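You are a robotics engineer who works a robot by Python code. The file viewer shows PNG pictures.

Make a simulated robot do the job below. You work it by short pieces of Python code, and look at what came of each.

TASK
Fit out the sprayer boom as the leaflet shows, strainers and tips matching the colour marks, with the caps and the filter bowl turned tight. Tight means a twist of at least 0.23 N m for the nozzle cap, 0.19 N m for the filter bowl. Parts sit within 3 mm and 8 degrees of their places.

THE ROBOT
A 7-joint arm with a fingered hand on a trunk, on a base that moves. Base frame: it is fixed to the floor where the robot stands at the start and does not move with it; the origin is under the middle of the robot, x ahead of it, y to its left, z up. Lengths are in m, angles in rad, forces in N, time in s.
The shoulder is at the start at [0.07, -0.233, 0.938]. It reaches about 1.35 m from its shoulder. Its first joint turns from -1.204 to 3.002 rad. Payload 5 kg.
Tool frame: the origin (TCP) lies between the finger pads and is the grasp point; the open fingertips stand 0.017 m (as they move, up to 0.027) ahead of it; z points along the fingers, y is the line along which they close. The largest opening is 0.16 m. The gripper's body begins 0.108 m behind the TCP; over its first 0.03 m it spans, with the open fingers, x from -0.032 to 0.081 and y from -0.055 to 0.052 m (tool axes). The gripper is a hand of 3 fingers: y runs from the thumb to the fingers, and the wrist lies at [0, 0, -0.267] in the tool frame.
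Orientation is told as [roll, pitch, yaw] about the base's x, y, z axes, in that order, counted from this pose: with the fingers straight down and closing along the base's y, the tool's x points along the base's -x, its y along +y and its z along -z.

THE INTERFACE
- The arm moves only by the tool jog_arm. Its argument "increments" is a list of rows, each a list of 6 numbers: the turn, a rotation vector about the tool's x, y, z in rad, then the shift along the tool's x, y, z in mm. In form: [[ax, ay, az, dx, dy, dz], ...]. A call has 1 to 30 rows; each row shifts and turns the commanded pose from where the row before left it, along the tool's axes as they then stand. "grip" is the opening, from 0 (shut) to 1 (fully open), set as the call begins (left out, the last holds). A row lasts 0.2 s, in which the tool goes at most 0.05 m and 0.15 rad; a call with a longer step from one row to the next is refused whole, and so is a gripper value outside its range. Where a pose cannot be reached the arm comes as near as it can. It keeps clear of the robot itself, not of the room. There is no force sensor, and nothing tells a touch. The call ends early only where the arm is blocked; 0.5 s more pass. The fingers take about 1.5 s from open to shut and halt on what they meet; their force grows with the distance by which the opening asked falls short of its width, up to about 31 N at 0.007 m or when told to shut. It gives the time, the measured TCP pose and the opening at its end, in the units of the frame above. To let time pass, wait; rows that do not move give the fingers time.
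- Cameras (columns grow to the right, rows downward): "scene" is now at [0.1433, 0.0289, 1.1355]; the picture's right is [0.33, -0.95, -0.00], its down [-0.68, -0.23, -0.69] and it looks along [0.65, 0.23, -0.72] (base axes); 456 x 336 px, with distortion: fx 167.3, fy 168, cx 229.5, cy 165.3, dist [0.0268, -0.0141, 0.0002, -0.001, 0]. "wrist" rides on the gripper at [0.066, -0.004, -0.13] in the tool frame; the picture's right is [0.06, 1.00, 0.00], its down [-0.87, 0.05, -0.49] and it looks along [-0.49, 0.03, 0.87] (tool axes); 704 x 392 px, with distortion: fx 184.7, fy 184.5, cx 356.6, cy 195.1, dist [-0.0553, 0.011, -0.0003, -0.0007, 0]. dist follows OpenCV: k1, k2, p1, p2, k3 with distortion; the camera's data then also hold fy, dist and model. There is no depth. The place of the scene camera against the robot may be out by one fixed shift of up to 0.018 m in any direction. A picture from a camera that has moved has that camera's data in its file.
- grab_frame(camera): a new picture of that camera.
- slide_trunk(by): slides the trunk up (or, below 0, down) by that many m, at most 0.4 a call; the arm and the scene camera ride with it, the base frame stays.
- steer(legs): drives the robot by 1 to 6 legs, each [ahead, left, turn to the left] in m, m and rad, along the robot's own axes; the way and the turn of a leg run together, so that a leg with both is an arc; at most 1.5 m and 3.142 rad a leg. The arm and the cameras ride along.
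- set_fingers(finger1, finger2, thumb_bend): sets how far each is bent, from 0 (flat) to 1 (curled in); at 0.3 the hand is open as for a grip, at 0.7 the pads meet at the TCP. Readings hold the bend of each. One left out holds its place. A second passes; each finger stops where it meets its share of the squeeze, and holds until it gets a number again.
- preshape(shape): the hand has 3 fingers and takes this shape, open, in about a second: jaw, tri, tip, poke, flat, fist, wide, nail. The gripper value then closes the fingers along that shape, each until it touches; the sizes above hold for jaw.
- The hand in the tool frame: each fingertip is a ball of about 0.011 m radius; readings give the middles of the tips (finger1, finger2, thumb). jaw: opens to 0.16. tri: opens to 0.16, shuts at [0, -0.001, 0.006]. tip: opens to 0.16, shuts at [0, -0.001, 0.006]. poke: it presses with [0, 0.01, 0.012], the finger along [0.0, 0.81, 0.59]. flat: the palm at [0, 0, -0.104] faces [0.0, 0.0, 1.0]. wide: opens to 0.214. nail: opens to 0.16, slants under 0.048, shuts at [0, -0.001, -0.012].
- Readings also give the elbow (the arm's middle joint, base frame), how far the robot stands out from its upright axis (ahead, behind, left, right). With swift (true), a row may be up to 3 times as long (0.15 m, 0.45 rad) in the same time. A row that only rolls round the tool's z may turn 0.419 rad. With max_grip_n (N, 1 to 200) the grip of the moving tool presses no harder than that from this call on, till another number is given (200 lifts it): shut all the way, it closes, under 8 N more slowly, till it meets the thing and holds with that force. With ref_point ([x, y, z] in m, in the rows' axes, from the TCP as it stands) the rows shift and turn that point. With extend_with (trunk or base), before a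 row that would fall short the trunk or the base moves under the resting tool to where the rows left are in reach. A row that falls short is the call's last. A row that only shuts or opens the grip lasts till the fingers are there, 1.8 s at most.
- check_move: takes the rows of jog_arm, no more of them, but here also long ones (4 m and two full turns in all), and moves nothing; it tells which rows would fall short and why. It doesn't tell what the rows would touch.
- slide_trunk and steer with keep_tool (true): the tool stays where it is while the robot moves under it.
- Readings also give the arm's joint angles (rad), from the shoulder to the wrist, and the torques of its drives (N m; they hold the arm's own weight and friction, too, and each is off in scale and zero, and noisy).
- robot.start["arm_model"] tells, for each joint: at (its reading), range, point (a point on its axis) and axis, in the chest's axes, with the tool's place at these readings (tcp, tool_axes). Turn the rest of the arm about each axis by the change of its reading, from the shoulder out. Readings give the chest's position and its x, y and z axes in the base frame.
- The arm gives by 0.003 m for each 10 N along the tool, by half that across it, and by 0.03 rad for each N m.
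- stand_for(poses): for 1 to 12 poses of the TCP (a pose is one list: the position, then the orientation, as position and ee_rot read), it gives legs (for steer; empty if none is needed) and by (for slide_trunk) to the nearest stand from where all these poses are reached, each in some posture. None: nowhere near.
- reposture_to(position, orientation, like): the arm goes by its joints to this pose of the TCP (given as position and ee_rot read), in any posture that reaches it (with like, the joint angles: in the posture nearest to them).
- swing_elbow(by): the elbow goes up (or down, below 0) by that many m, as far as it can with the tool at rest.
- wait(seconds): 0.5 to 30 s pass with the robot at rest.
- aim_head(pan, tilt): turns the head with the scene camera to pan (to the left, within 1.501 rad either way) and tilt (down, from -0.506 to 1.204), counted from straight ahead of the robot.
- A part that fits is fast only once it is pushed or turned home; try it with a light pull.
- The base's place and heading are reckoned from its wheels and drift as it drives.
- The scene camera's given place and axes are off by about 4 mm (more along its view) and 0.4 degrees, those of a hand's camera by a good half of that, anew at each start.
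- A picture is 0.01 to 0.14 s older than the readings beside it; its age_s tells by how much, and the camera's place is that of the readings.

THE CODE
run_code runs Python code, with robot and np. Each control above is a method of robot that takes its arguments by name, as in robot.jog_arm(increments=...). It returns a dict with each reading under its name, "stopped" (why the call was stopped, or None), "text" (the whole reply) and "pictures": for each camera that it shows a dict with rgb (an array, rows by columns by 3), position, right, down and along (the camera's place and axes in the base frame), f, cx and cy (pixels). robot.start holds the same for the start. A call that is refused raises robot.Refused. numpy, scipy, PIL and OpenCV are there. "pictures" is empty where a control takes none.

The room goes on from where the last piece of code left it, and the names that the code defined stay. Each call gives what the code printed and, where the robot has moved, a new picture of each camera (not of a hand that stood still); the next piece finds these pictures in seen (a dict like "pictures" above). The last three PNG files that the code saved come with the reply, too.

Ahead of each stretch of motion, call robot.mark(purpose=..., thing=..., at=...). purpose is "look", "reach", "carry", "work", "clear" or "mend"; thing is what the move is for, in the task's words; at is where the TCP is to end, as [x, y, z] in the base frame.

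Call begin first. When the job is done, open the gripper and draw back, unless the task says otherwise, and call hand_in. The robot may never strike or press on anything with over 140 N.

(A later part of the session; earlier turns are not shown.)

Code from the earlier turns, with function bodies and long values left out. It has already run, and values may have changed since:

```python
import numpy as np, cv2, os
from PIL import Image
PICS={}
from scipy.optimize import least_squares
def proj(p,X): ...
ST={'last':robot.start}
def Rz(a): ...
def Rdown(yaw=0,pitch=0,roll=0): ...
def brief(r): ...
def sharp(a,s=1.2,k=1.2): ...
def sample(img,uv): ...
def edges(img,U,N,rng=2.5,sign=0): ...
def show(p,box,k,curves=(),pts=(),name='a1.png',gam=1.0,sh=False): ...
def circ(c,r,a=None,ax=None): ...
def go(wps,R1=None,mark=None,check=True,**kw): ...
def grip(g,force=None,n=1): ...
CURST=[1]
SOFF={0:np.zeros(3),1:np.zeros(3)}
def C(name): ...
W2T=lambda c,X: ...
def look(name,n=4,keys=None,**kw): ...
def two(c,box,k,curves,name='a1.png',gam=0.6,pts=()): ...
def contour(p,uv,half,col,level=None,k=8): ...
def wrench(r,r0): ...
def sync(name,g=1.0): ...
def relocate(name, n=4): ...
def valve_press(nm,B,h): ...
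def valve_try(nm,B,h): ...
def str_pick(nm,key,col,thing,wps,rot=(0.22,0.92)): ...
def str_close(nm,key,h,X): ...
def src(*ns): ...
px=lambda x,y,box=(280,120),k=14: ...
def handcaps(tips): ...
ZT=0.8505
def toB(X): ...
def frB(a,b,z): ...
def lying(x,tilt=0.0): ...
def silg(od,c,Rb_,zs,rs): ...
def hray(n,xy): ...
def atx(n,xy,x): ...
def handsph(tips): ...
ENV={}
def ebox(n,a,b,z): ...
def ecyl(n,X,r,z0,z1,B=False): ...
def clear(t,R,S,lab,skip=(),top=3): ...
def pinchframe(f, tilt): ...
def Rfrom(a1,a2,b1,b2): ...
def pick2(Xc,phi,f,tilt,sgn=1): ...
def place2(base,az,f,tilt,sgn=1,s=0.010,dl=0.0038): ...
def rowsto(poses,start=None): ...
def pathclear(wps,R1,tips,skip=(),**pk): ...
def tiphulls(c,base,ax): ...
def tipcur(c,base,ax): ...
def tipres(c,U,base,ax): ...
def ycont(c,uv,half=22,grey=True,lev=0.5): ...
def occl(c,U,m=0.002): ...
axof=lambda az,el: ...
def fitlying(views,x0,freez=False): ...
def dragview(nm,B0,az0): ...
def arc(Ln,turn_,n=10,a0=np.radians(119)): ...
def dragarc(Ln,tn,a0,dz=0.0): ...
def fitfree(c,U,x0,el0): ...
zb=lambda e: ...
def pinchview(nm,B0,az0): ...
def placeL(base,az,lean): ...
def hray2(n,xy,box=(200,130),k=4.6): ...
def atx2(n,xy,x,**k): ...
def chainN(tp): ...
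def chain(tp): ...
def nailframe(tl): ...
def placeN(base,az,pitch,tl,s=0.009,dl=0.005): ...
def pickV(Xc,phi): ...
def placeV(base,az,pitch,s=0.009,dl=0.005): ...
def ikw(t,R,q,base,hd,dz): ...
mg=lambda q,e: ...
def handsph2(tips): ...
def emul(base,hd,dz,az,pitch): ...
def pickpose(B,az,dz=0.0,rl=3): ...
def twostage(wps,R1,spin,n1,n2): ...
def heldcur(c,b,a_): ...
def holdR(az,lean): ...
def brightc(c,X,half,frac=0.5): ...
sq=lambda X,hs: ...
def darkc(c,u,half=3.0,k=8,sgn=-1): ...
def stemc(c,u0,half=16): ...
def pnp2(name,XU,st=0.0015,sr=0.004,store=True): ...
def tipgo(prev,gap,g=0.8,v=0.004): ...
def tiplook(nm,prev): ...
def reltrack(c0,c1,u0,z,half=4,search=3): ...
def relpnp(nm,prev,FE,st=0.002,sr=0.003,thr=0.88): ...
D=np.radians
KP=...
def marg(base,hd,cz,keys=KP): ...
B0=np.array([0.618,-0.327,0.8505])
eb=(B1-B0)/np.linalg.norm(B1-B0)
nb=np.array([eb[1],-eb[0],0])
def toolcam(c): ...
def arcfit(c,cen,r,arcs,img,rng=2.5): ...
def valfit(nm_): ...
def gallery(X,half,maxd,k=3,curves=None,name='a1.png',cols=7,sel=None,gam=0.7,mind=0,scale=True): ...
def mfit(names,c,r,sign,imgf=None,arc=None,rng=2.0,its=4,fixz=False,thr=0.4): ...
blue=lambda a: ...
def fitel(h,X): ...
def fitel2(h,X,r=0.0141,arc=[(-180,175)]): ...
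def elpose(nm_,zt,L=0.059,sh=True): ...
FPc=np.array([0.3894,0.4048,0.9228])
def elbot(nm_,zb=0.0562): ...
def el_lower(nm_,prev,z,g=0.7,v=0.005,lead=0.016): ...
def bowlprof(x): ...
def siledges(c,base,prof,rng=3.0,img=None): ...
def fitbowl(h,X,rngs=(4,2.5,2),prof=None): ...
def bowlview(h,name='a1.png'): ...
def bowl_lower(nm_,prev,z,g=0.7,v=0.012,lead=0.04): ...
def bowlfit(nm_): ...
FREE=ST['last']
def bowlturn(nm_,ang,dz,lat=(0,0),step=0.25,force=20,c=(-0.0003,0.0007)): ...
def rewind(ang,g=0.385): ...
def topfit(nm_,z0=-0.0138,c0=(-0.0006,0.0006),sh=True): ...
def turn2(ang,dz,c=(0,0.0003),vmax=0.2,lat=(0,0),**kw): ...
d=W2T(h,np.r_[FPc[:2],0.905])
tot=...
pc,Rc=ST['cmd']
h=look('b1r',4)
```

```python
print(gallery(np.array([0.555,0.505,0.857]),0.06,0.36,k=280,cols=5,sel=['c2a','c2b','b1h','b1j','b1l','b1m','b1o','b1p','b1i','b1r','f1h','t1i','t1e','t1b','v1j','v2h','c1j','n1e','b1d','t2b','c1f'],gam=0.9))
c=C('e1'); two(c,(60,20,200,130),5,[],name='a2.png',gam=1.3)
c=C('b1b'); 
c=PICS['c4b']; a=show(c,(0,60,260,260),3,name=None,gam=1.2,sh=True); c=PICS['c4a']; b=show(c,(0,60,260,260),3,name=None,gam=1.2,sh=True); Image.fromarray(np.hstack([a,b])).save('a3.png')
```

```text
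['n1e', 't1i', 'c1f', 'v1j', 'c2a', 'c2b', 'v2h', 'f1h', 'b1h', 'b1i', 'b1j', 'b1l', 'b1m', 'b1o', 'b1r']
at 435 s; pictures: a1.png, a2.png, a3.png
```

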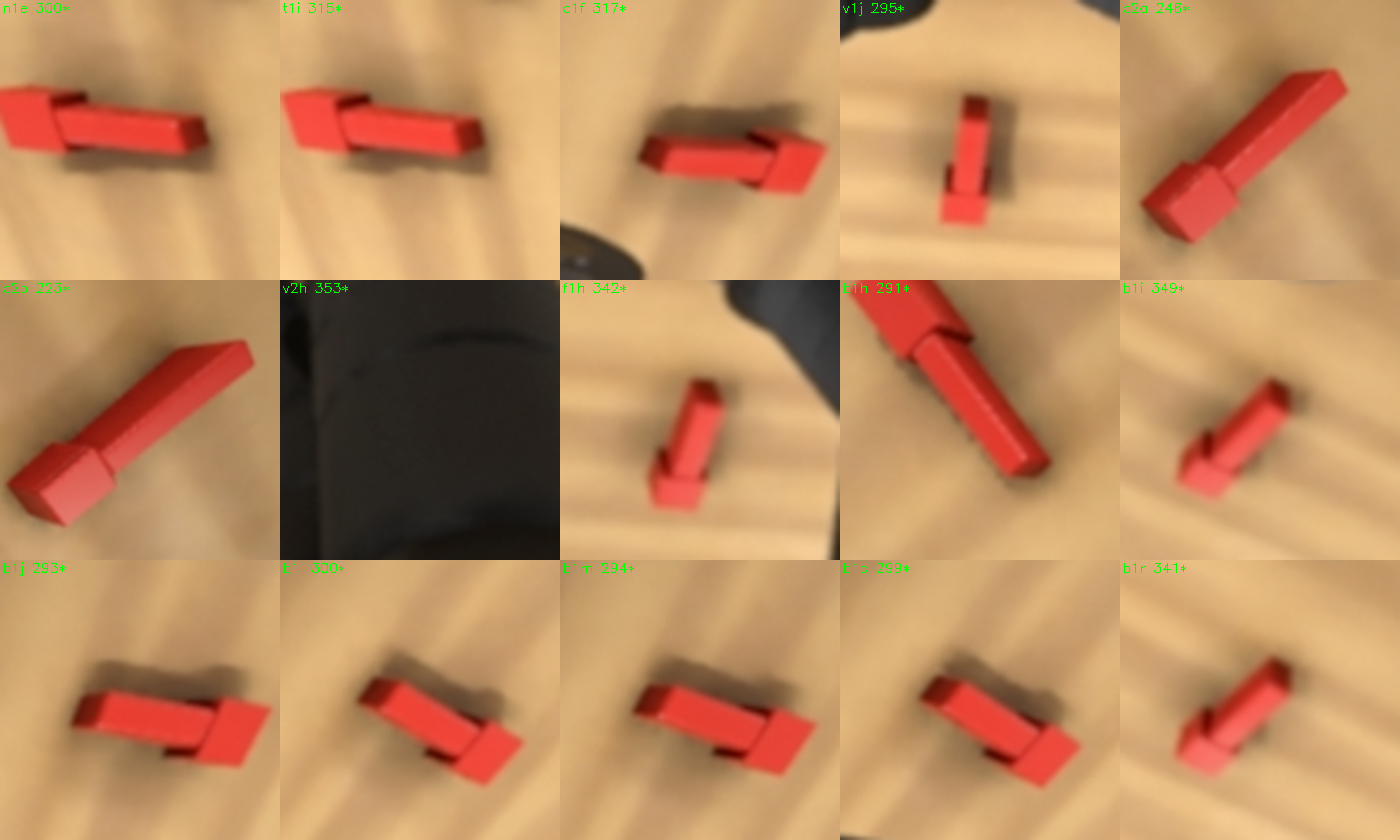

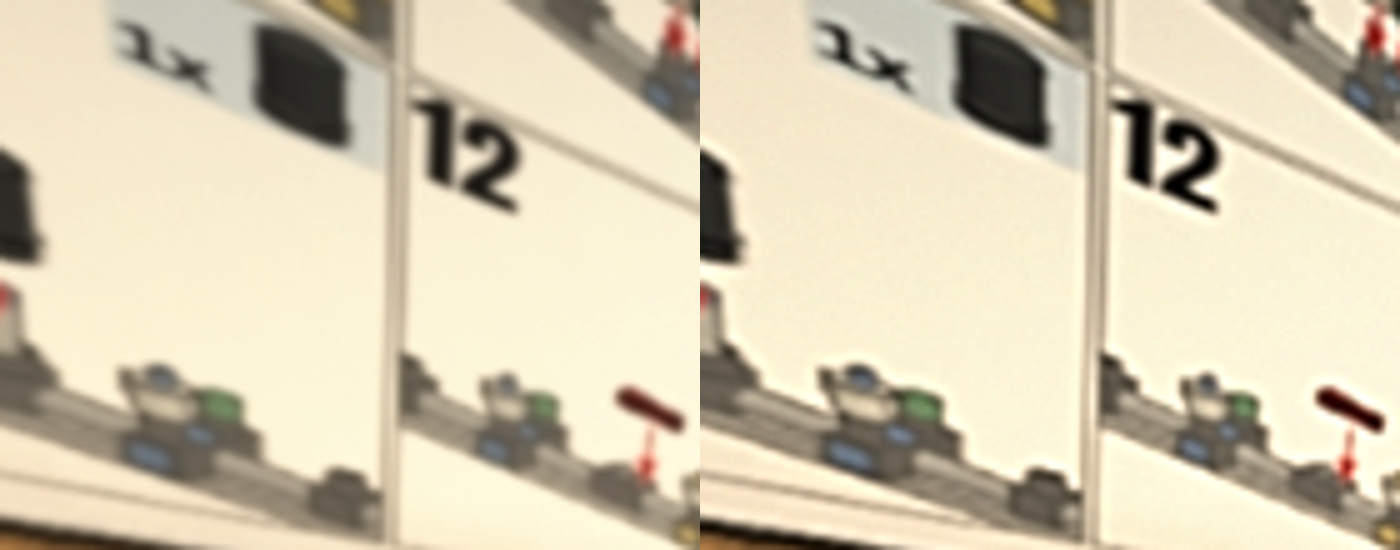

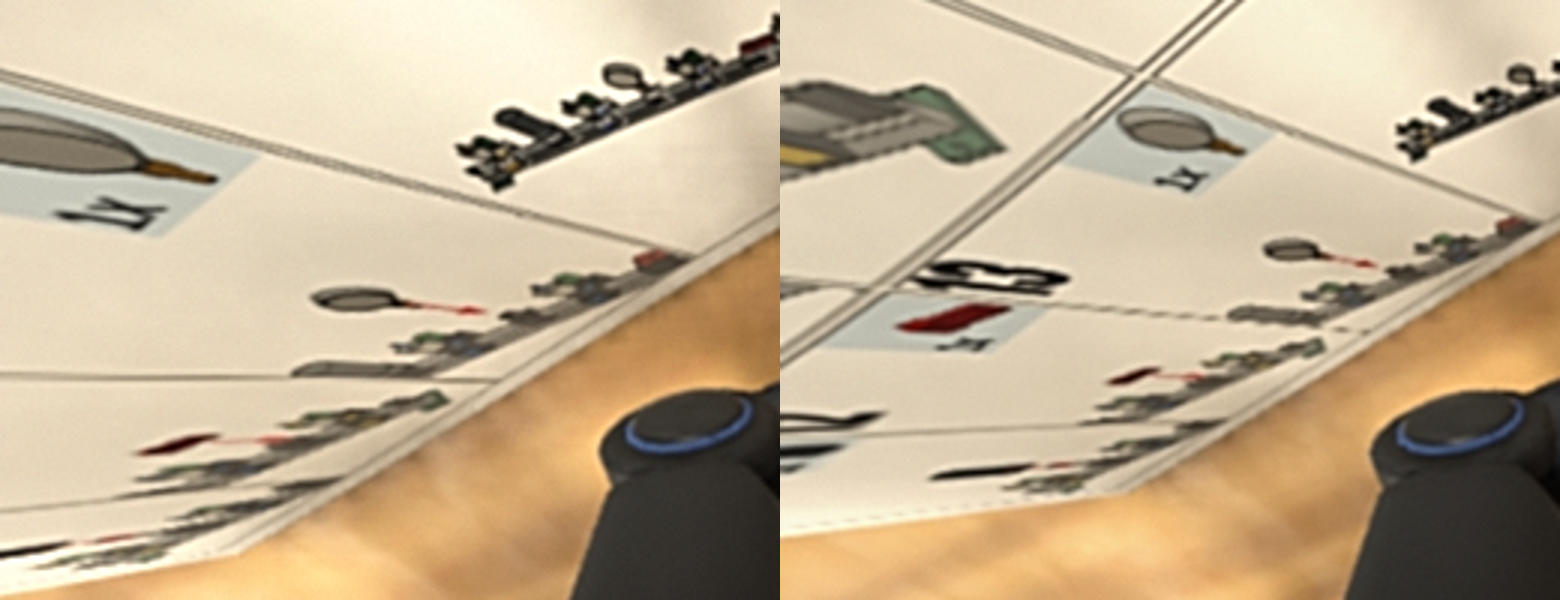

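```python
def boxpts(lo,hi): return np.array([[x,y,z] for x in (lo[0],hi[0]) for y in (lo[1],hi[1]) for z in (lo[2],hi[2])])
def levparts(d):
    a,b,h1,w,L,z0,z1=d
    return [boxpts((-a/2,-b/2,0),(a/2,b/2,h1)),boxpts((0,-w/2,z0),(L,w/2,z1))]
def polysd(P,U):
    # signed distance of U to convex polygon P
    A=P; Bq=np.roll(P,-1,0); e=Bq-A; n=np.stack([e[:,1],-e[:,0]],1); n/=np.linalg.norm(n,axis=1)[:,None]; n*=np.sign(((A-P.mean(0))*n).sum(1))[:,None]
    return ((U[:,None,:]-A[None])*n[None]).sum(2).max(1)
from scipy.spatial import ConvexHull
def hulls(c,O,R,parts):
    out=[]
    for p in parts:
        u=proj(c,O+p@R.T); out.append(u[ConvexHull(u).vertices])
    return out
def levres(c,U,O,R,parts): return np.min([polysd(P,U) for P in hulls(c,O,R,parts)],0)
def redcont(c,X,half):
    u=proj(c,X)[0]; return contour(c,u,half,'r')
LV=['n1e','t1i','c1f','v1j','c2a','c2b','f1h','b1h','b1i','b1j','b1l','b1m','b1o','b1r']
def redU(c,X,half=60):
    u=proj(c,X)[0]; x0,y0=max(int(u[0])-half,0),max(int(u[1])-half,0); k=6
    a=c['rgb'][y0:y0+2*half,x0:x0+2*half].astype(np.float32); G=cv2.resize(a[...,1],None,fx=k,fy=k,interpolation=cv2.INTER_CUBIC); Rr=cv2.resize(a[...,0],None,fx=k,fy=k,interpolation=cv2.INTER_CUBIC)
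    m=(G/(Rr+1)<0.55)&(Rr>50); cs,_=cv2.findContours(m.astype(np.uint8),cv2.RETR_EXTERNAL,cv2.CHAIN_APPROX_NONE); q=max(cs,key=cv2.contourArea)[::6,0].astype(float)
    U=(q+.5)/k-.5+[x0,y0]; T=np.roll(U,-2,0)-np.roll(U,2,0); N=np.stack([T[:,1],-T[:,0]],1); N/=np.linalg.norm(N,axis=1)[:,None]+1e-9
    if (sample(c['rgb'][...,1].astype(float),U+N*2)-sample(c['rgb'][...,1].astype(float),U-N*2)).mean()<0: N=-N
    E,w=edges(c['rgb'][...,1].astype(float),U,N,1.5,1); out=sample(c['rgb'].astype(float),E+N*2.5)
    ok=(w>5)&(E[:,1]>3)&(E[:,0]>3)&(E[:,0]<700)&(out[:,0]-out[:,2]>25)
    return E[ok]
UU={n:redU(C(n),np.array([0.56,0.505,0.857])) for n in LV}; CC={n:C(n) for n in LV}
x=np.r_[0.585,0.508,np.radians(185),0.018,0.018,0.017,0.010,0.06,0.001,0.014]
def f(x,off=None):
    return np.concatenate([levres(CC[n],UU[n]-(0 if off is None else off[2*i:2*i+2]),np.r_[x[:2],ZT],Rz(x[2]),levparts(x[3:10])) for i,n in enumerate(LV)])
so=least_squares(f,x,x_scale=np.r_[0.001,0.001,0.02,[0.001]*7],loss='soft_l1',f_scale=0.5); x=so.x; print(np.round(x,4),np.degrees(x[2]),np.std(so.fun))
so=least_squares(lambda y:np.r_[f(y[:10],y[10:]),y[10:]*1.5],np.r_[x,np.zeros(2*len(LV))],x_scale=np.r_[0.001,0.001,0.02,[0.001]*7,[1]*(2*len(LV))],loss='soft_l1',f_scale=0.5); x=so.x[:10]; print(np.round(x,4),np.degrees(x[2]),np.std(so.fun),np.round(so.x[10:],1))
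LX=x.copy(); ims=[]
for i,n in enumerate(LV):
    c=CC[n]; u=UU[n].mean(0); hp=int(max(np.ptp(UU[n],axis=0).max()/2+6,20))
    im=show(c,(int(u[0])-hp,int(u[1])-hp,int(u[0])+hp,int(u[1])+hp),280/(2*hp),[np.vstack([P,P[:1]]) for P in hulls(c,np.r_[x[:2],ZT],Rz(x[2]),levparts(x[3:]))],name=None); ims.append(cv2.resize(im,(280,280)))
ims.append(ims[0]*0); Image.fromarray(np.vstack([np.hstack(ims[i:i+5]) for i in (0,5,10)])).save('a1.png')
```

```text
[0.5855 0.5004 3.149  0.0197 0.019  0.0163 0.011  0.051  0.0011 0.0162] 180.42357554598593 0.6795690243876826
[0.5855 0.5004 3.1486 0.0198 0.0191 0.016  0.011  0.051  0.0008 0.016 ] 180.402393791142 0.6523189441296807 [-0.4 -0.  -0.2  0.2  0.4 -0.3 -0.1 -0.3  0.4 -0.   0.3  0.1  0.2  0.2 -0.2 -0.5 -0.5  0.1  0.4 -0.   0.4 -0.1  0.1  0.   0.   0.1 -0.2  0.2]
at 435 s; pictures: a1.png
```

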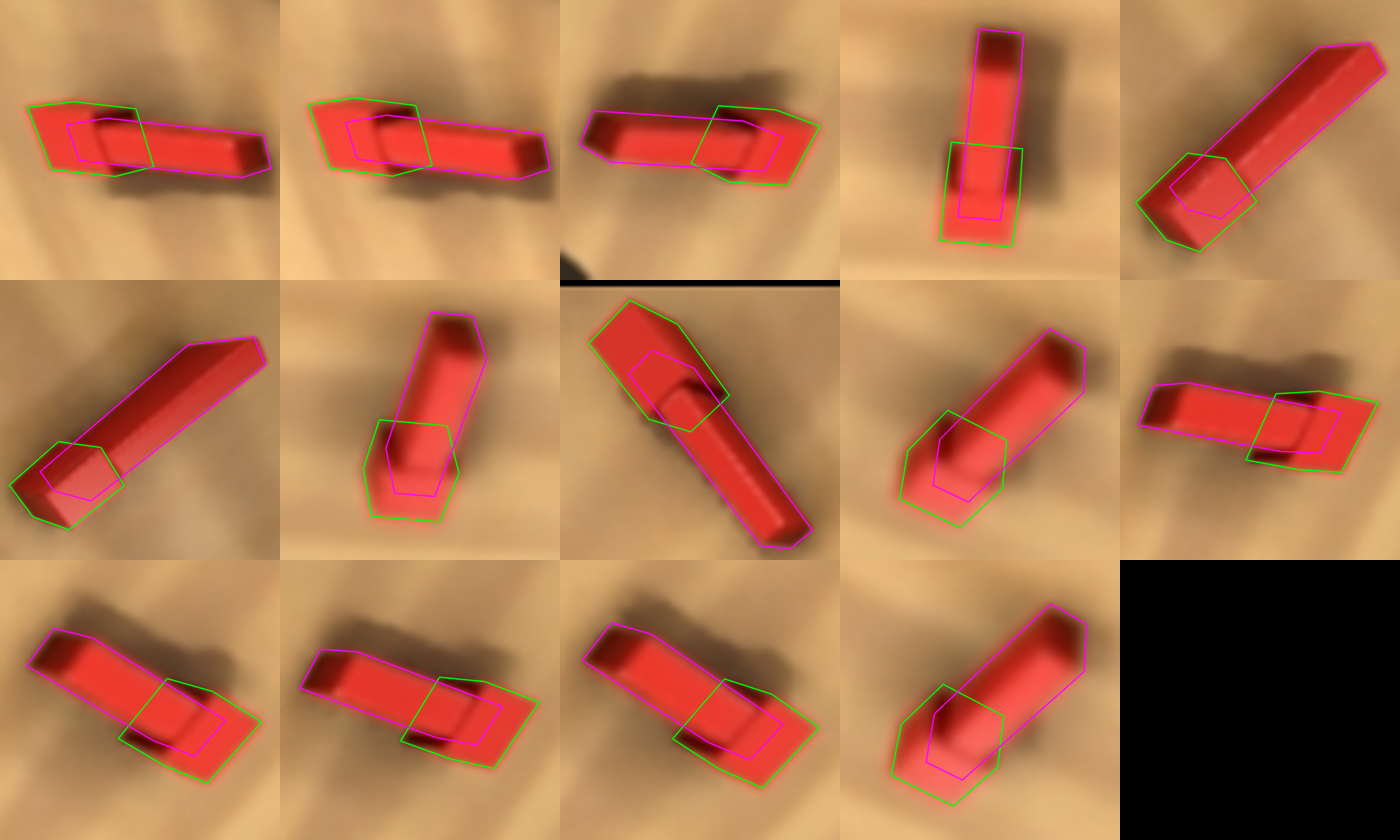

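```python
def ballsil(tc,T,r=0.011):
    d=np.array(T)-np.array(tc['position']); D=np.linalg.norm(d); ax=d/D
    return proj(tc,circ(np.array(T)-ax*r*r/D,r*np.sqrt(1-(r/D)**2),ax=ax))
ims=[]
for n in ['e5','v4hh','c4b','f1b']:
    c=C(n); tc=toolcam(c); tp=PICS[n]['r']['fingertips']
    ims.append(show(c,(285,145,425,225),5,[ballsil(tc,t) for t in tp],name=None,gam=0.5,sh=True))
Image.fromarray(np.vstack([np.hstack(ims[:2]),np.hstack(ims[2:])])).save('a1.png')
for n in ['e5','v4hh']:
    for t in PICS[n]['r']['fingertips']: print(n,np.round(np.array(chain(t))*1000,1).tolist())
# leaflet, rectified
lean=np.arctan2(0.168+0.0115,0.277-0.014); upb=np.array([nb[0]*np.sin(lean),nb[1]*np.sin(lean),np.cos(lean)])
def rect(n,u0,u1,v0,v1,res=0.00025):
    c=C(n); uu,vv=np.meshgrid(np.arange(u0,u1,res),np.arange(v1,v0,-res)); X=B0-nb*0.004+(-eb)[None,None]*uu[...,None]+upb[None,None]*vv[...,None]
    U=proj(c,X.reshape(-1,3)).reshape(uu.shape+(2,)).astype(np.float32); return cv2.remap(sharp(c['rgb']),U[...,0],U[...,1],cv2.INTER_CUBIC)
Image.fromarray(np.vstack([rect(n,-0.34,0.0,0.0,0.12) for n in ['c4e','c4a']])).save('a2.png')
```

```text
e5 [[14.7, 21.1, -12.4], [14.7, 44.6, -23.5], [14.7, 62.6, -59.2], [14.7, 40.0, -110.0]]
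e5 [[-15.3, 21.9, -12.0], [-15.3, 45.4, -23.5], [-15.3, 63.1, -59.4], [-15.3, 40.0, -110.0]]
e5 [[0.4, -25.0, -12.7], [0.4, -46.5, -23.0], [0.4, -63.6, -59.0], [0.4, -40.0, -110.0]]
v4hh [[15.4, 22.0, 5.2], [15.4, 40.7, -15.1], [15.4, 53.0, -55.4], [15.4, 40.0, -110.0]]
v4hh [[-15.1, 20.8, 5.3], [-15.1, 39.6, -15.1], [-15.1, 52.3, -55.1], [-15.1, 40.0, -110.0]]
v4hh [[-0.8, -20.4, 2.9], [-0.8, -31.6, -20.0], [-0.8, -54.2, -55.1], [-0.8, -40.0, -110.0]]
at 435 s; pictures: a1.png, a2.png
```

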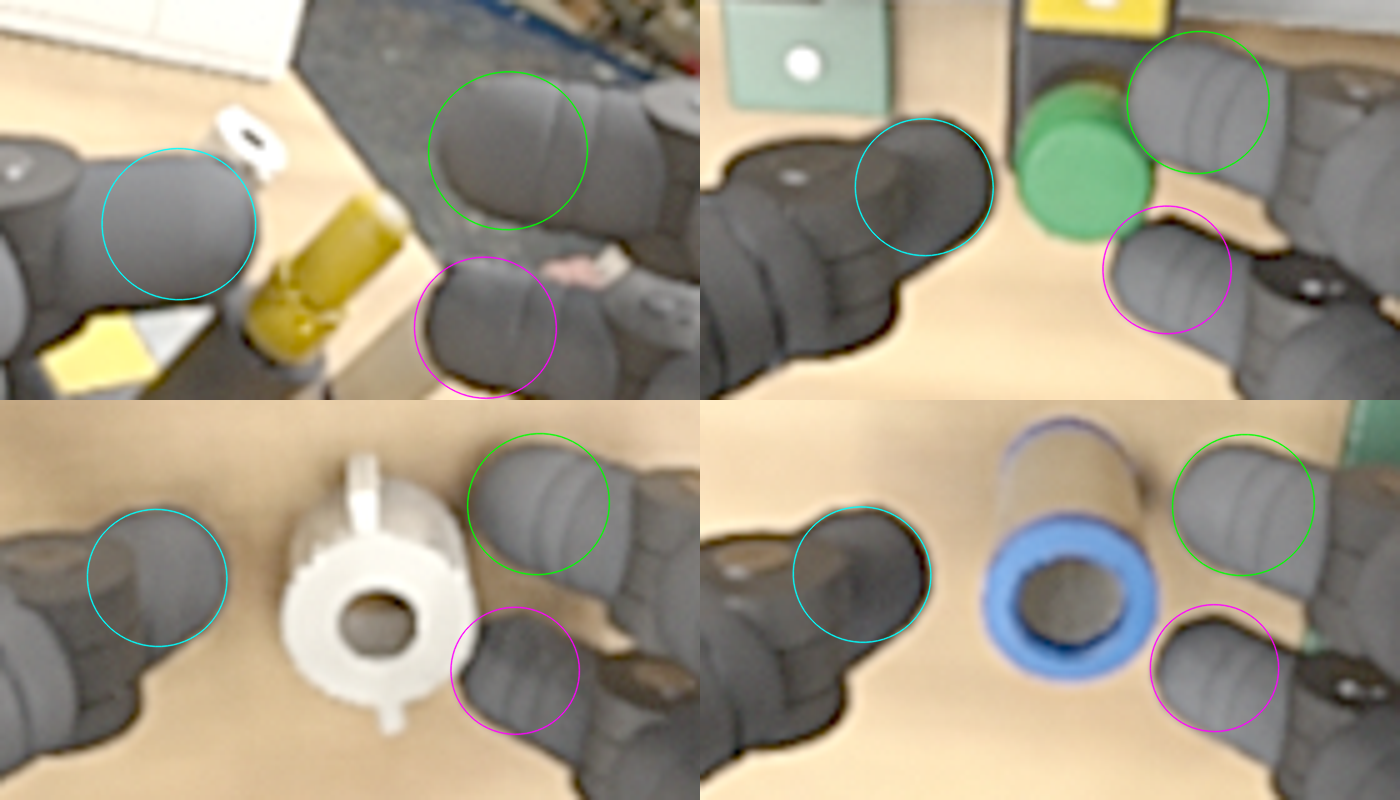

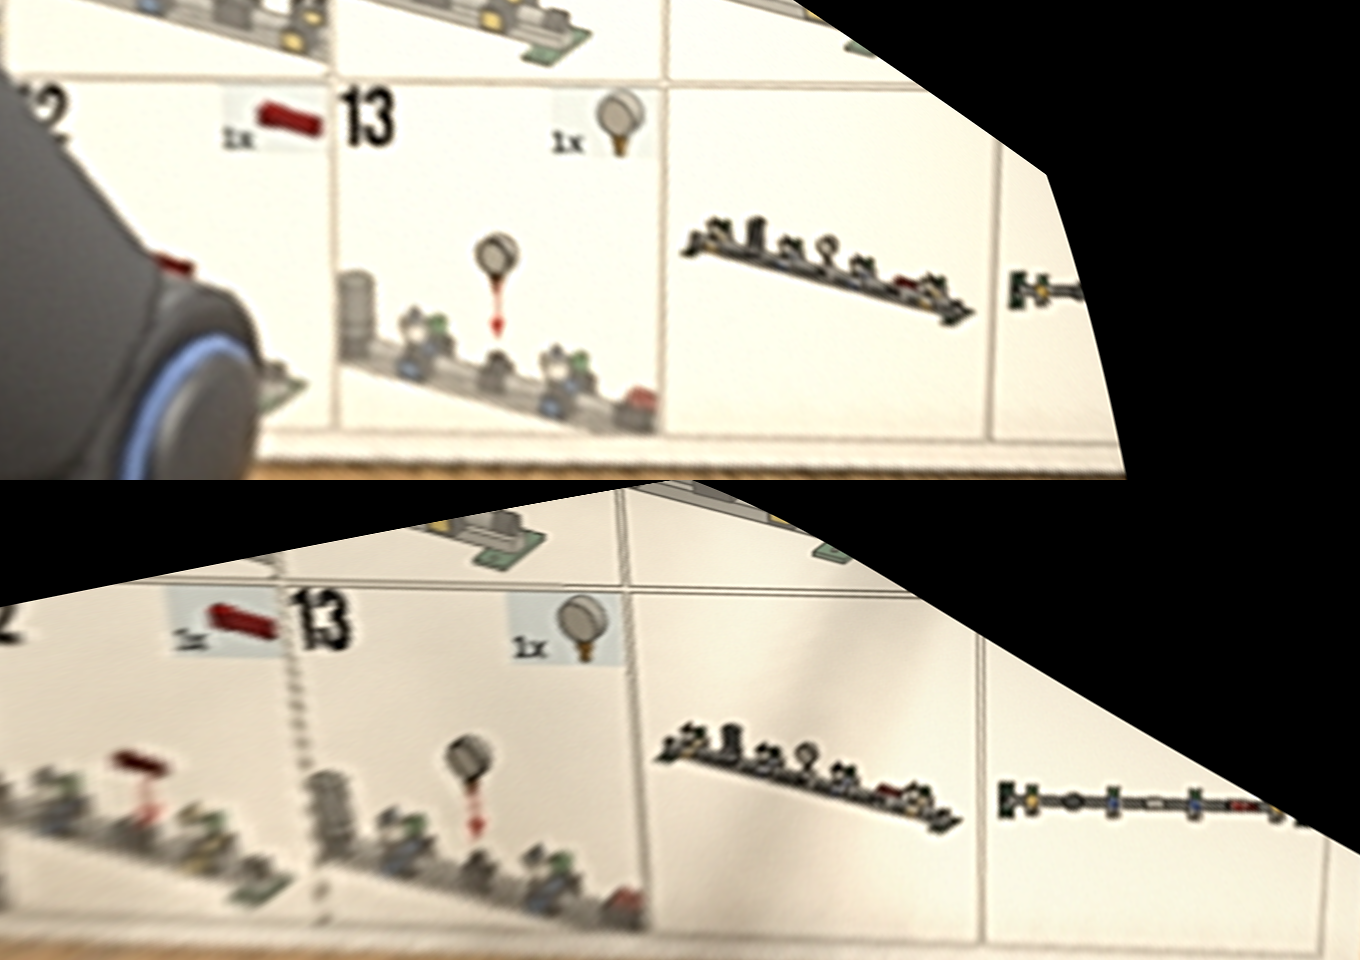

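```python
KP2={'start':([0.42,0.415,1.03],D(10)),'leverU':([0.5855,0.5,0.95],D(0)),'lever':([0.5855,0.5,0.85],D(0)),'stem':([0.423,0.007,0.91],D(95)),'gauge':([0.272,-0.088,0.91],D(95)),'gaugeu':([0.272,-0.088,1.03],D(95)),'gp':([0.4066,0.2054,0.96],D(95)),'gpu':([0.4066,0.2054,1.06],D(95))}
KP.update(KP2); r=ST['last']; print(r['robot x, y, heading'],r['chest position'],r['stands out'])
for hd in [-0.25,-0.2,-0.15,-0.1,-0.05]:
    o=marg((-0.276,0.35),hd,1.105,KP2); print(hd,' '.join('%s %.2f'%(k,v[0]) for k,v in o.items()),np.round(o['lever'][1],2),np.round(o['gauge'][1],2))
print(robot.stand_for(poses=[list(map(float,np.r_[t,0,0,y])) for t,y in KP2.values()])['text'])
```

```text
[-0.2763, 0.3497, -0.432] [-0.2692, 0.3481, 1.1062] [0.665, 0.28, 0.393, 0.313]
-0.25 start 0.34 leverU 0.00 lever 0.02 stem 0.30 gauge 0.21 gaugeu 0.17 gp 0.37 gpu 0.35 [ 1.99 -0.38 -2.13  1.01 -1.14  0.71  1.19] [ 2.33  0.81 -2.22  2.13 -1.26  0.39 -0.7 ]
-0.2 start 0.39 leverU 0.06 lever 0.09 stem 0.28 gauge 0.18 gaugeu 0.14 gp 0.36 gpu 0.34 [ 1.99 -0.32 -2.12  1.06 -1.14  0.68  1.22] [ 2.35  0.88 -2.24  2.15 -1.29  0.38 -0.69]
-0.15 start 0.39 leverU 0.13 lever 0.15 stem 0.26 gauge 0.15 gaugeu 0.10 gp 0.35 gpu 0.32 [ 1.99 -0.25 -2.12  1.12 -1.14  0.65  1.24] [ 2.39  0.94 -2.26  2.18 -1.32  0.37 -0.69]
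-0.1 start 0.38 leverU 0.19 lever 0.22 stem 0.24 gauge 0.11 gaugeu 0.07 gp 0.33 gpu 0.31 [ 2.   -0.18 -2.13  1.17 -1.13  0.63  1.27] [ 2.42  1.01 -2.29  2.2  -1.36  0.36 -0.69]
-0.05 start 0.38 leverU 0.26 lever 0.28 stem 0.22 gauge 0.06 gaugeu 0.02 gp 0.31 gpu 0.29 [ 2.   -0.12 -2.13  1.22 -1.13  0.61  1.3 ] [ 2.47  1.08 -2.31  2.22 -1.4   0.36 -0.68]
legs: [[0.075, 0.075, 0.0]]
by: 0.0
at 435 s; pictures: scene, wrist
```

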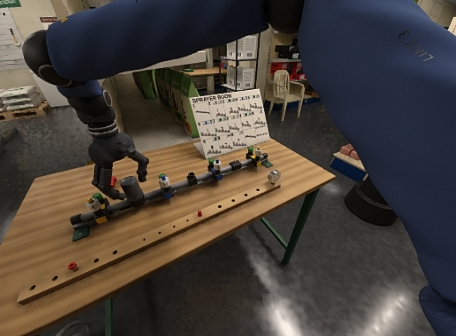

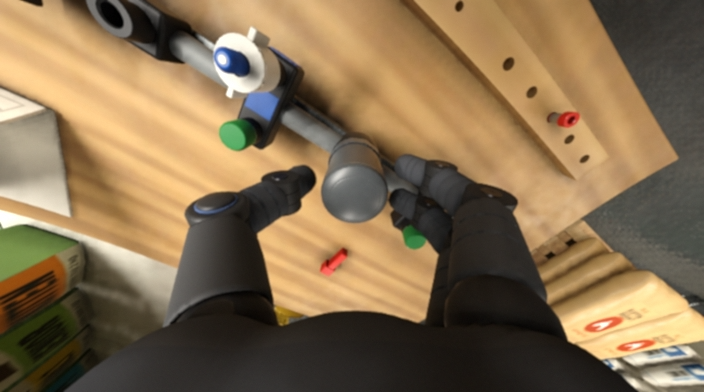

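```python
sync('b1r',0.5); pc,Rc=ST['cmd']; Ra=Rdown(D(15))
wps=[pc+[0,0,0.062],np.array([0.435,0.42,1.025])]; pk=dict(v=0.03,rad=0.025,rot=(0.3,1))
pathclear(wps,Ra,ST['last']['fingertips'],**pk)
r=go(wps,Ra,mark=('clear','filter bowl'),**pk)
robot.mark(purpose='reach',thing='red lever',at=[0.5855,0.5,0.885])
r=robot.steer(legs=[[0,0,0.275]],keep_tool=True); ST['last']=r; brief(r); print(r['robot x, y, heading'],r['chest position'])
r=robot.preshape(shape='nail'); ST['last']=r; brief(r); print(r['fingertips'])
SOFF[4]=SOFF[3].copy(); CURST[0]=4; print(SOFF)
h=relocate('l0',6)
```

```text
path rows 6 min clearance [(6.4, 0, 'bowl', 'f1ball'), (6.4, 0, 'bowl', 'f1ball')]
t 436.3 pos [0.4349 0.4203 1.024 ] rot [0.002, 0.001, 0.265] w 0.0613 | meas-cmd mm [-0.1  0.3 -1. ] mrad [2. 1. 3.] stopped None
   q [2.267, -0.241, -1.815, 1.436, -1.234, 0.723, 1.025] tau [38.31, 21.63, 10.69, -10.34, -0.12, -0.16, -0.43]
t 439.0 pos [0.4344 0.4199 1.0242] rot [0.001, 0.0, 0.268] w 0.0613 | meas-cmd mm [-0.6 -0.1 -0.8] mrad [1. 0. 6.] stopped None
   q [2.238, 0.052, -1.873, 1.623, -1.269, 0.646, 1.148] tau [42.31, 10.49, 11.92, -9.78, -0.22, -0.04, -0.49]
[-0.2722, 0.3521, -0.154] [-0.2699, 0.3472, 1.1068]
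t 439.9 pos [0.4345 0.42   1.0242] rot [0.001, 0.0, 0.266] w 0.1598 | meas-cmd mm [-0.5  0.  -0.8] mrad [1. 0. 4.] stopped None
   q [2.238, 0.051, -1.873, 1.621, -1.269, 0.648, 1.147] tau [42.5, 10.61, 12.21, -9.47, -0.08, -0.18, -0.44]
[[0.0149, 0.0895, 0.0069], [-0.0151, 0.0901, 0.0072], [0.0005, -0.0905, 0.0054]]
{0: array([-0.0017,  0.0001,  0.0005]), 1: array([0., 0., 0.]), 2: array([-0.0001, -0.0003, -0.0004]), 3: array([-0.0005, -0.0008, -0.0032]), 4: array([-0.0005, -0.0008, -0.0032])}
Traceback (most recent call last):
  File "code60", line 21, in find
    return _find(p,X,spec,search,res)
  File "code27", line 28, in find
    im,ok=rect(p,X,spec[2]+search,res,yaw)
          ~~~~^^^^^^^^^^^^^^^^^^^^^^^^^^^^
  File "code248", line 14, in rect
    c=C(n); uu,vv=np.meshgrid(np.arange(u0,u1,res),np.arange(v1,v0,-res)); X=B0-nb*0.004+(-eb)[None,None]*uu[...,None]+upb[None,None]*vv[...,None]
  File "code28", line 10, in C
    p=PICS[name]; STAND.setdefault(name,CURST[0])
      ~~~~^^^^^^
TypeError: unhashable type: 'dict'
at 440 s; pictures: scene, wrist
```

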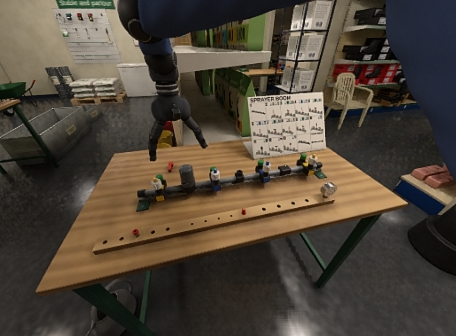

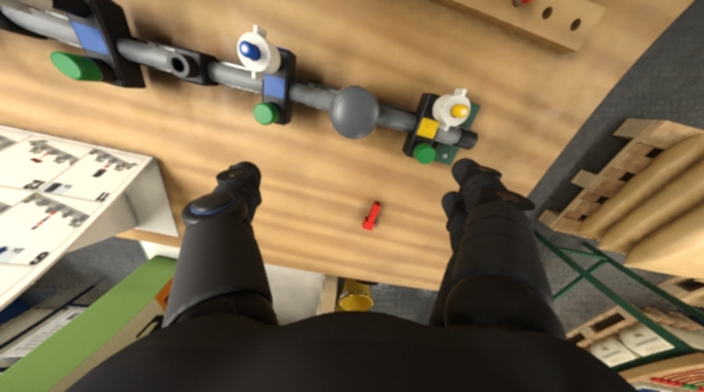

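```python
import linecache,ast
rect_board=rect
defs={}
for k in sorted([k for k in linecache.cache if str(k).startswith('code')],key=lambda s:int(s[4:]) if s[4:].isdigit() else 0):
    s=''.join(linecache.getlines(k))
    try: T=ast.parse(s)
    except Exception: continue
    for n in T.body:
        if isinstance(n,ast.FunctionDef): defs.setdefault(n.name,[]).append((k,ast.get_source_segment(s,n)))
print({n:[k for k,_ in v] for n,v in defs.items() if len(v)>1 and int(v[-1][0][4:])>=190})
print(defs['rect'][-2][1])
```

```text
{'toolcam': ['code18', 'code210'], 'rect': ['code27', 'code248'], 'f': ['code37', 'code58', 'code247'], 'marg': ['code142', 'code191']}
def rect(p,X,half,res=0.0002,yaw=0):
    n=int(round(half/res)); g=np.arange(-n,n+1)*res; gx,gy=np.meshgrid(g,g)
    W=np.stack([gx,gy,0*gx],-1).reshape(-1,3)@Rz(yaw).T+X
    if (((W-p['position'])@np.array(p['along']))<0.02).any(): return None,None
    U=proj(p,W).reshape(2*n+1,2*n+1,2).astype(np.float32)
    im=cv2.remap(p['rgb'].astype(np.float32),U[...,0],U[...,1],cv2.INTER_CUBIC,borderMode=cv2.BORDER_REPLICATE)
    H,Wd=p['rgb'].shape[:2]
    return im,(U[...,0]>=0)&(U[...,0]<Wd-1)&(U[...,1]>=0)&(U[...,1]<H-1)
at 440 s; pictures: none, as the robot has not moved
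```

```python
exec(defs['rect'][0][1]); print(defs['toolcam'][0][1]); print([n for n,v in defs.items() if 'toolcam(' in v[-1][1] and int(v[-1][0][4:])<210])
h=relocate('l0',6)
Ul=redU(h,np.array([0.565,0.5,0.858]),30)
def levfit(c,U,x0,z=ZT,sh=True):
    so=least_squares(lambda x:levres(c,U,np.r_[x[:2],z],Rz(x[2]),levparts(LX[3:])),x0,x_scale=[0.001,0.001,0.02],loss='soft_l1',f_scale=0.4); x=so.x
    print('lever',np.round(x[:2],4),'%.1f deg'%np.degrees(x[2]),'rms %.2f mean %.2f'%(np.std(so.fun),np.mean(so.fun)),'hub top in hand',np.round(W2T(c,np.r_[x[:2],z+0.016])*1000,1)); return x
xl=levfit(h,Ul,LX[:3])
```

```text
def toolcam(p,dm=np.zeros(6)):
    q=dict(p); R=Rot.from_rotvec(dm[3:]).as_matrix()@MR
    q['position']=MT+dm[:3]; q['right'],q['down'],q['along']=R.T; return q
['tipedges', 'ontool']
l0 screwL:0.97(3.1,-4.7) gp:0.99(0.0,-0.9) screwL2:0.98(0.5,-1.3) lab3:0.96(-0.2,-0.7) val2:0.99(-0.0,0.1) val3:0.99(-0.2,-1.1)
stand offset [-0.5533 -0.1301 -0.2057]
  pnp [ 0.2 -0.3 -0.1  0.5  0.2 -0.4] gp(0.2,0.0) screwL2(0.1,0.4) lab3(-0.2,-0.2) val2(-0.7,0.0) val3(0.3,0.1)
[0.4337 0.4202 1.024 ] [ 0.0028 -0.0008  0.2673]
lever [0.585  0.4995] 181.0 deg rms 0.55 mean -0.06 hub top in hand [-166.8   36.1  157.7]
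at 440 s; pictures: none, as the robot has not moved
```

```python
RL=Rdown(LX[2]-np.pi+0.003); LT=np.array([0.0,-0.0005,0.0])   # hub bottom centre in the tool
tgt=np.r_[0.5853,0.5001,ZT]-RL@LT+[0,0,0.03]
wps=[tgt+[-0.012,-0.006,0.06],tgt]; pk=dict(v=0.04,rad=0.05,rot=(0,0.8))
pathclear(wps,RL,ST['last']['fingertips'],**pk)
r=go(wps,RL,mark=('reach','red lever'),grip=0.2,max_grip_n=14,**pk); print(r['fingertips']); FREE=r
h=look('l1',4); Ul=redU(h,np.array([0.565,0.5,0.858]),45); xl=levfit(h,Ul,xl)
def levview(c,O,R,name='a1.png',box=(315,105,405,215),k=6,extra=()):
    two(c,box,k,[np.vstack([P,P[:1]]) for P in hulls(c,O,R,levparts(LX[3:]))]+list(extra),gam=0.8,name=name)
levview(h,np.r_[xl[:2],ZT],Rz(xl[2]))
```

```text
path rows 8 min clearance [(12.3, 7, 'table', 'f2ball'), (18.6, 7, 'table', 'f2ball')]
t 442.0 pos [0.5858 0.5035 0.8795] rot [-0.005, -0.001, 0.01] w 0.047 | meas-cmd mm [ 0.5  2.9 -1. ] mrad [-5. -1. -0.] stopped None
   q [2.023, -0.244, -2.082, 1.115, -1.197, 0.654, 1.204] tau [49.78, 14.22, 9.49, -10.14, -0.16, -0.11, -0.46]
[[0.0146, 0.0294, -0.0114], [-0.0146, 0.0288, -0.0119], [0.0003, -0.0359, -0.0092]]
l1 no landmarks
l1 est [0.5849 0.5036 0.8803] [-0.0049 -0.0017  0.0105] est-cmd [-0.4  3.  -0.2] [-5. -2.  0.]
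lever [0.5857 0.5012] 181.5 deg rms 0.84 mean 0.56 hub top in hand [-0.7 -2.4 13.8]
at 442 s; pictures: scene, wrist, a1.png
```

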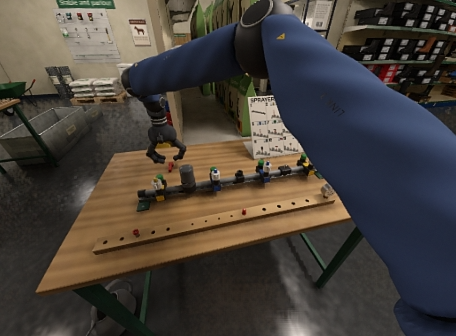

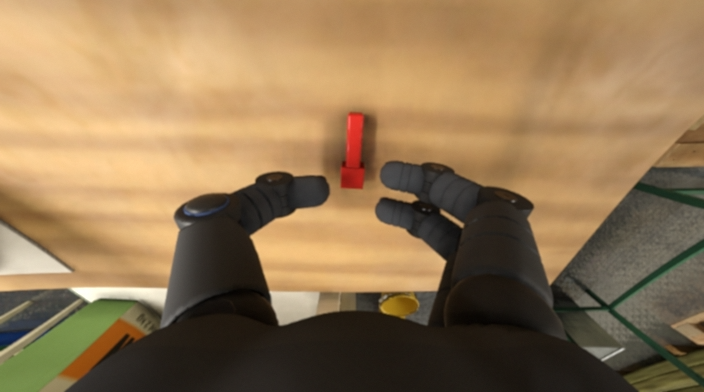

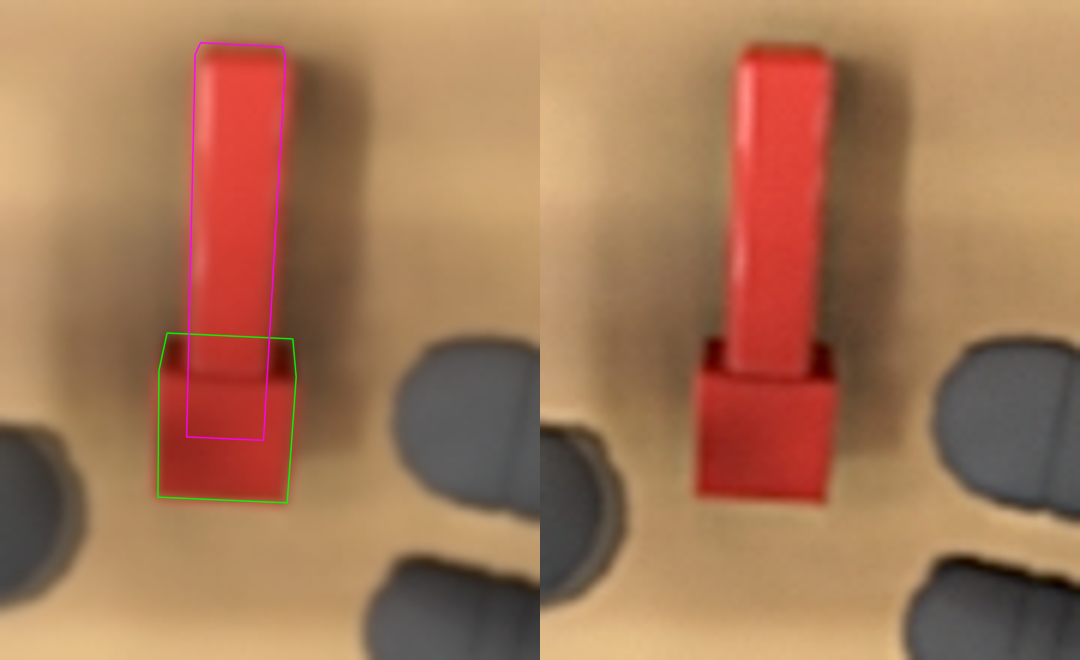

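```python
def redU2(c,X,half=60,level=0.33):
    u=proj(c,X)[0]; x0,y0=max(int(u[0])-half,0),max(int(u[1])-half,0); k=8
    a=c['rgb'][y0:y0+2*half,x0:x0+2*half].astype(np.float32)+4; q=(a[...,0]-a[...,1])/(a[...,0]+a[...,1]); Q=cv2.resize(q,None,fx=k,fy=k,interpolation=cv2.INTER_CUBIC)
    cs,_=cv2.findContours((Q>level).astype(np.uint8),cv2.RETR_EXTERNAL,cv2.CHAIN_APPROX_NONE); p=max(cs,key=cv2.contourArea)[::6,0].astype(float)
    return (p+.5)/k-.5+[x0,y0]
U=redU2(h,np.array([0.565,0.5,0.858]),50)
so=least_squares(lambda x:np.r_[levres(h,U,np.r_[x[:2],ZT],Rz(x[2]),levparts([x[3],x[3],0.016,x[4],x[5],0.001,0.016]))],np.r_[xl,0.0195,0.011,0.051],x_scale=[0.001,0.001,0.02,0.001,0.001,0.001],loss='soft_l1',f_scale=0.4); x=so.x; print(np.round(x,4),np.degrees(x[2]),np.std(so.fun))
LX[3:]=[x[3],x[3],0.016,x[4],x[5],0.001,0.016]
xl=levfit(h,U,x[:3]); levview(h,np.r_[xl[:2],ZT],Rz(xl[2]),box=(300,105,410,225))
r=robot.grab_frame(camera='wrist'); print([k for k in r], r.get('fingertips'))
```

```text
[0.5858 0.5011 3.1482 0.0199 0.0128 0.0509] 180.3771808670787 0.313598653962088
lever [0.5858 0.5011] 180.4 deg rms 0.31 mean -0.01 hub top in hand [-0.8 -2.5 13.8]
['stopped', 'text', 'taken', 'pictures'] None
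at 442 s; pictures: a1.png
```

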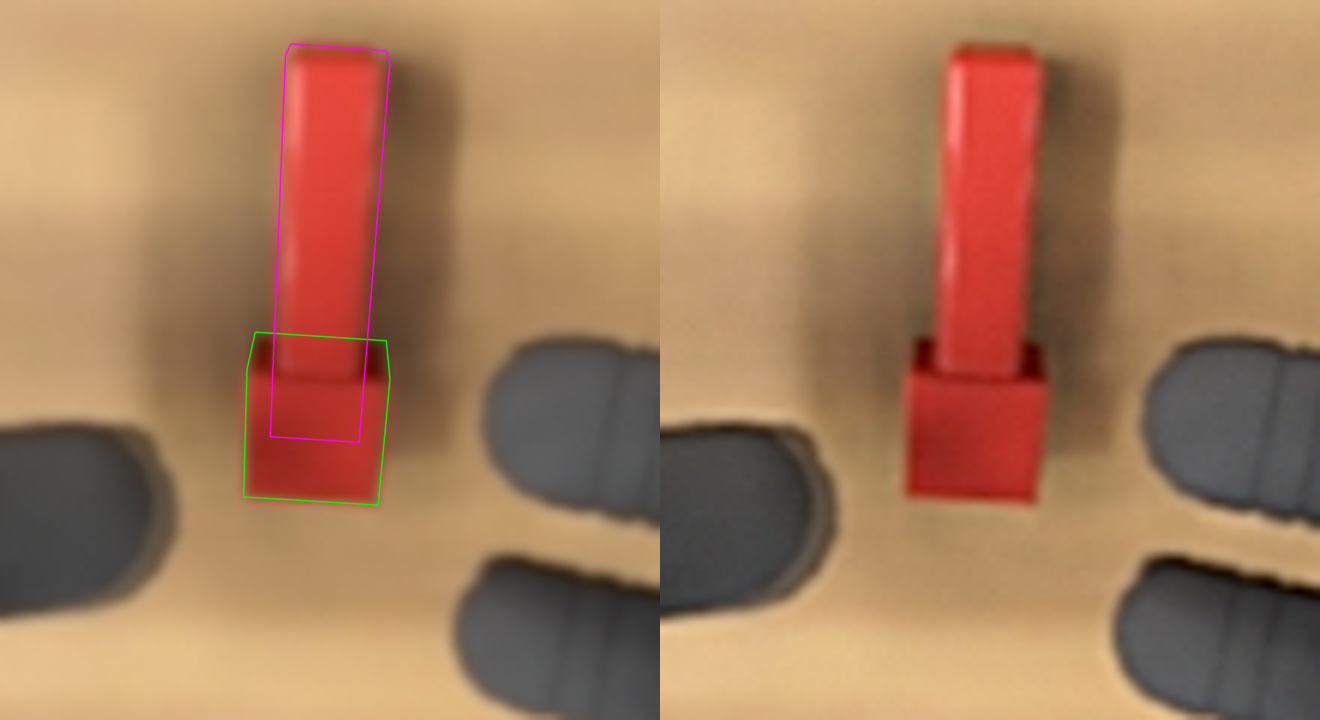

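```python
RL=Rdown(xl[2]-np.pi); sync('l1',0.75); tgt=np.r_[xl[:2],ZT-0.0003]-RL@LT
r=go([tgt+[0,0,0.012],tgt],RL,mark=('reach','red lever'),v=0.009,rad=0.008,rot=(0,0.5)); wrench(r,FREE); print(r['fingertips'])
h=look('l2',4); U=redU2(h,np.array([0.565,0.5,0.858]),55); xl2=levfit(h,U,xl); levview(h,np.r_[xl2[:2],ZT],Rz(xl2[2]),box=(300,105,410,225))
def levfit4(c,U,x0):
    tc=toolcam(c); Rf=np.diag([1.,-1,-1])
    so=least_squares(lambda x:levres(tc,U,x[:3],Rz(x[3])@Rf,levparts(LX[3:])),x0,x_scale=[0.001,0.001,0.001,0.02],loss='soft_l1',f_scale=0.4); x=so.x
    print('hub bottom in hand',np.round(x[:3]*1000,2),'%.1f deg'%np.degrees(x[3]),'rms %.2f'%np.std(so.fun)); return x
levfit4(h,U,np.array([0,0,0,0.])); levfit4(C('l1'),redU2(C('l1'),np.array([0.565,0.5,0.858]),50),np.array([0,0,0.03,0.]))
```

```text
t 443.6 pos [0.587  0.4998 0.8509] rot [0.004, -0.004, 0.011] w 0.032 | meas-cmd mm [ 1.2 -1.8  0.7] mrad [ 4. -4.  4.] stopped None
   q [1.984, -0.232, -2.082, 1.124, -1.176, 0.613, 1.215] tau [50.88, 13.23, 9.85, -8.93, -0.03, -0.18, -0.37]
   push N [-1.3  0.9 -0.6] twist(cw) 0.09
[[0.0153, 0.026, -0.0114], [-0.0148, 0.026, -0.0121], [-0.0003, -0.0278, -0.0134]]
l2 no landmarks
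l2 est [0.5872 0.5002 0.8505] [ 0.0045 -0.0037  0.012 ] est-cmd [ 1.4 -1.4  0.3] [ 5. -4.  5.]
lever [0.5856 0.5008] 180.9 deg rms 1.93 mean 1.14 hub top in hand [  1.6   0.7 -16. ]
hub bottom in hand [ 2.14  0.61 -1.6 ] -0.2 deg rms 1.97
hub bottom in hand [-0.81 -2.47 29.82] 0.2 deg rms 0.31
at 444 s; pictures: scene, wrist, a1.png
```

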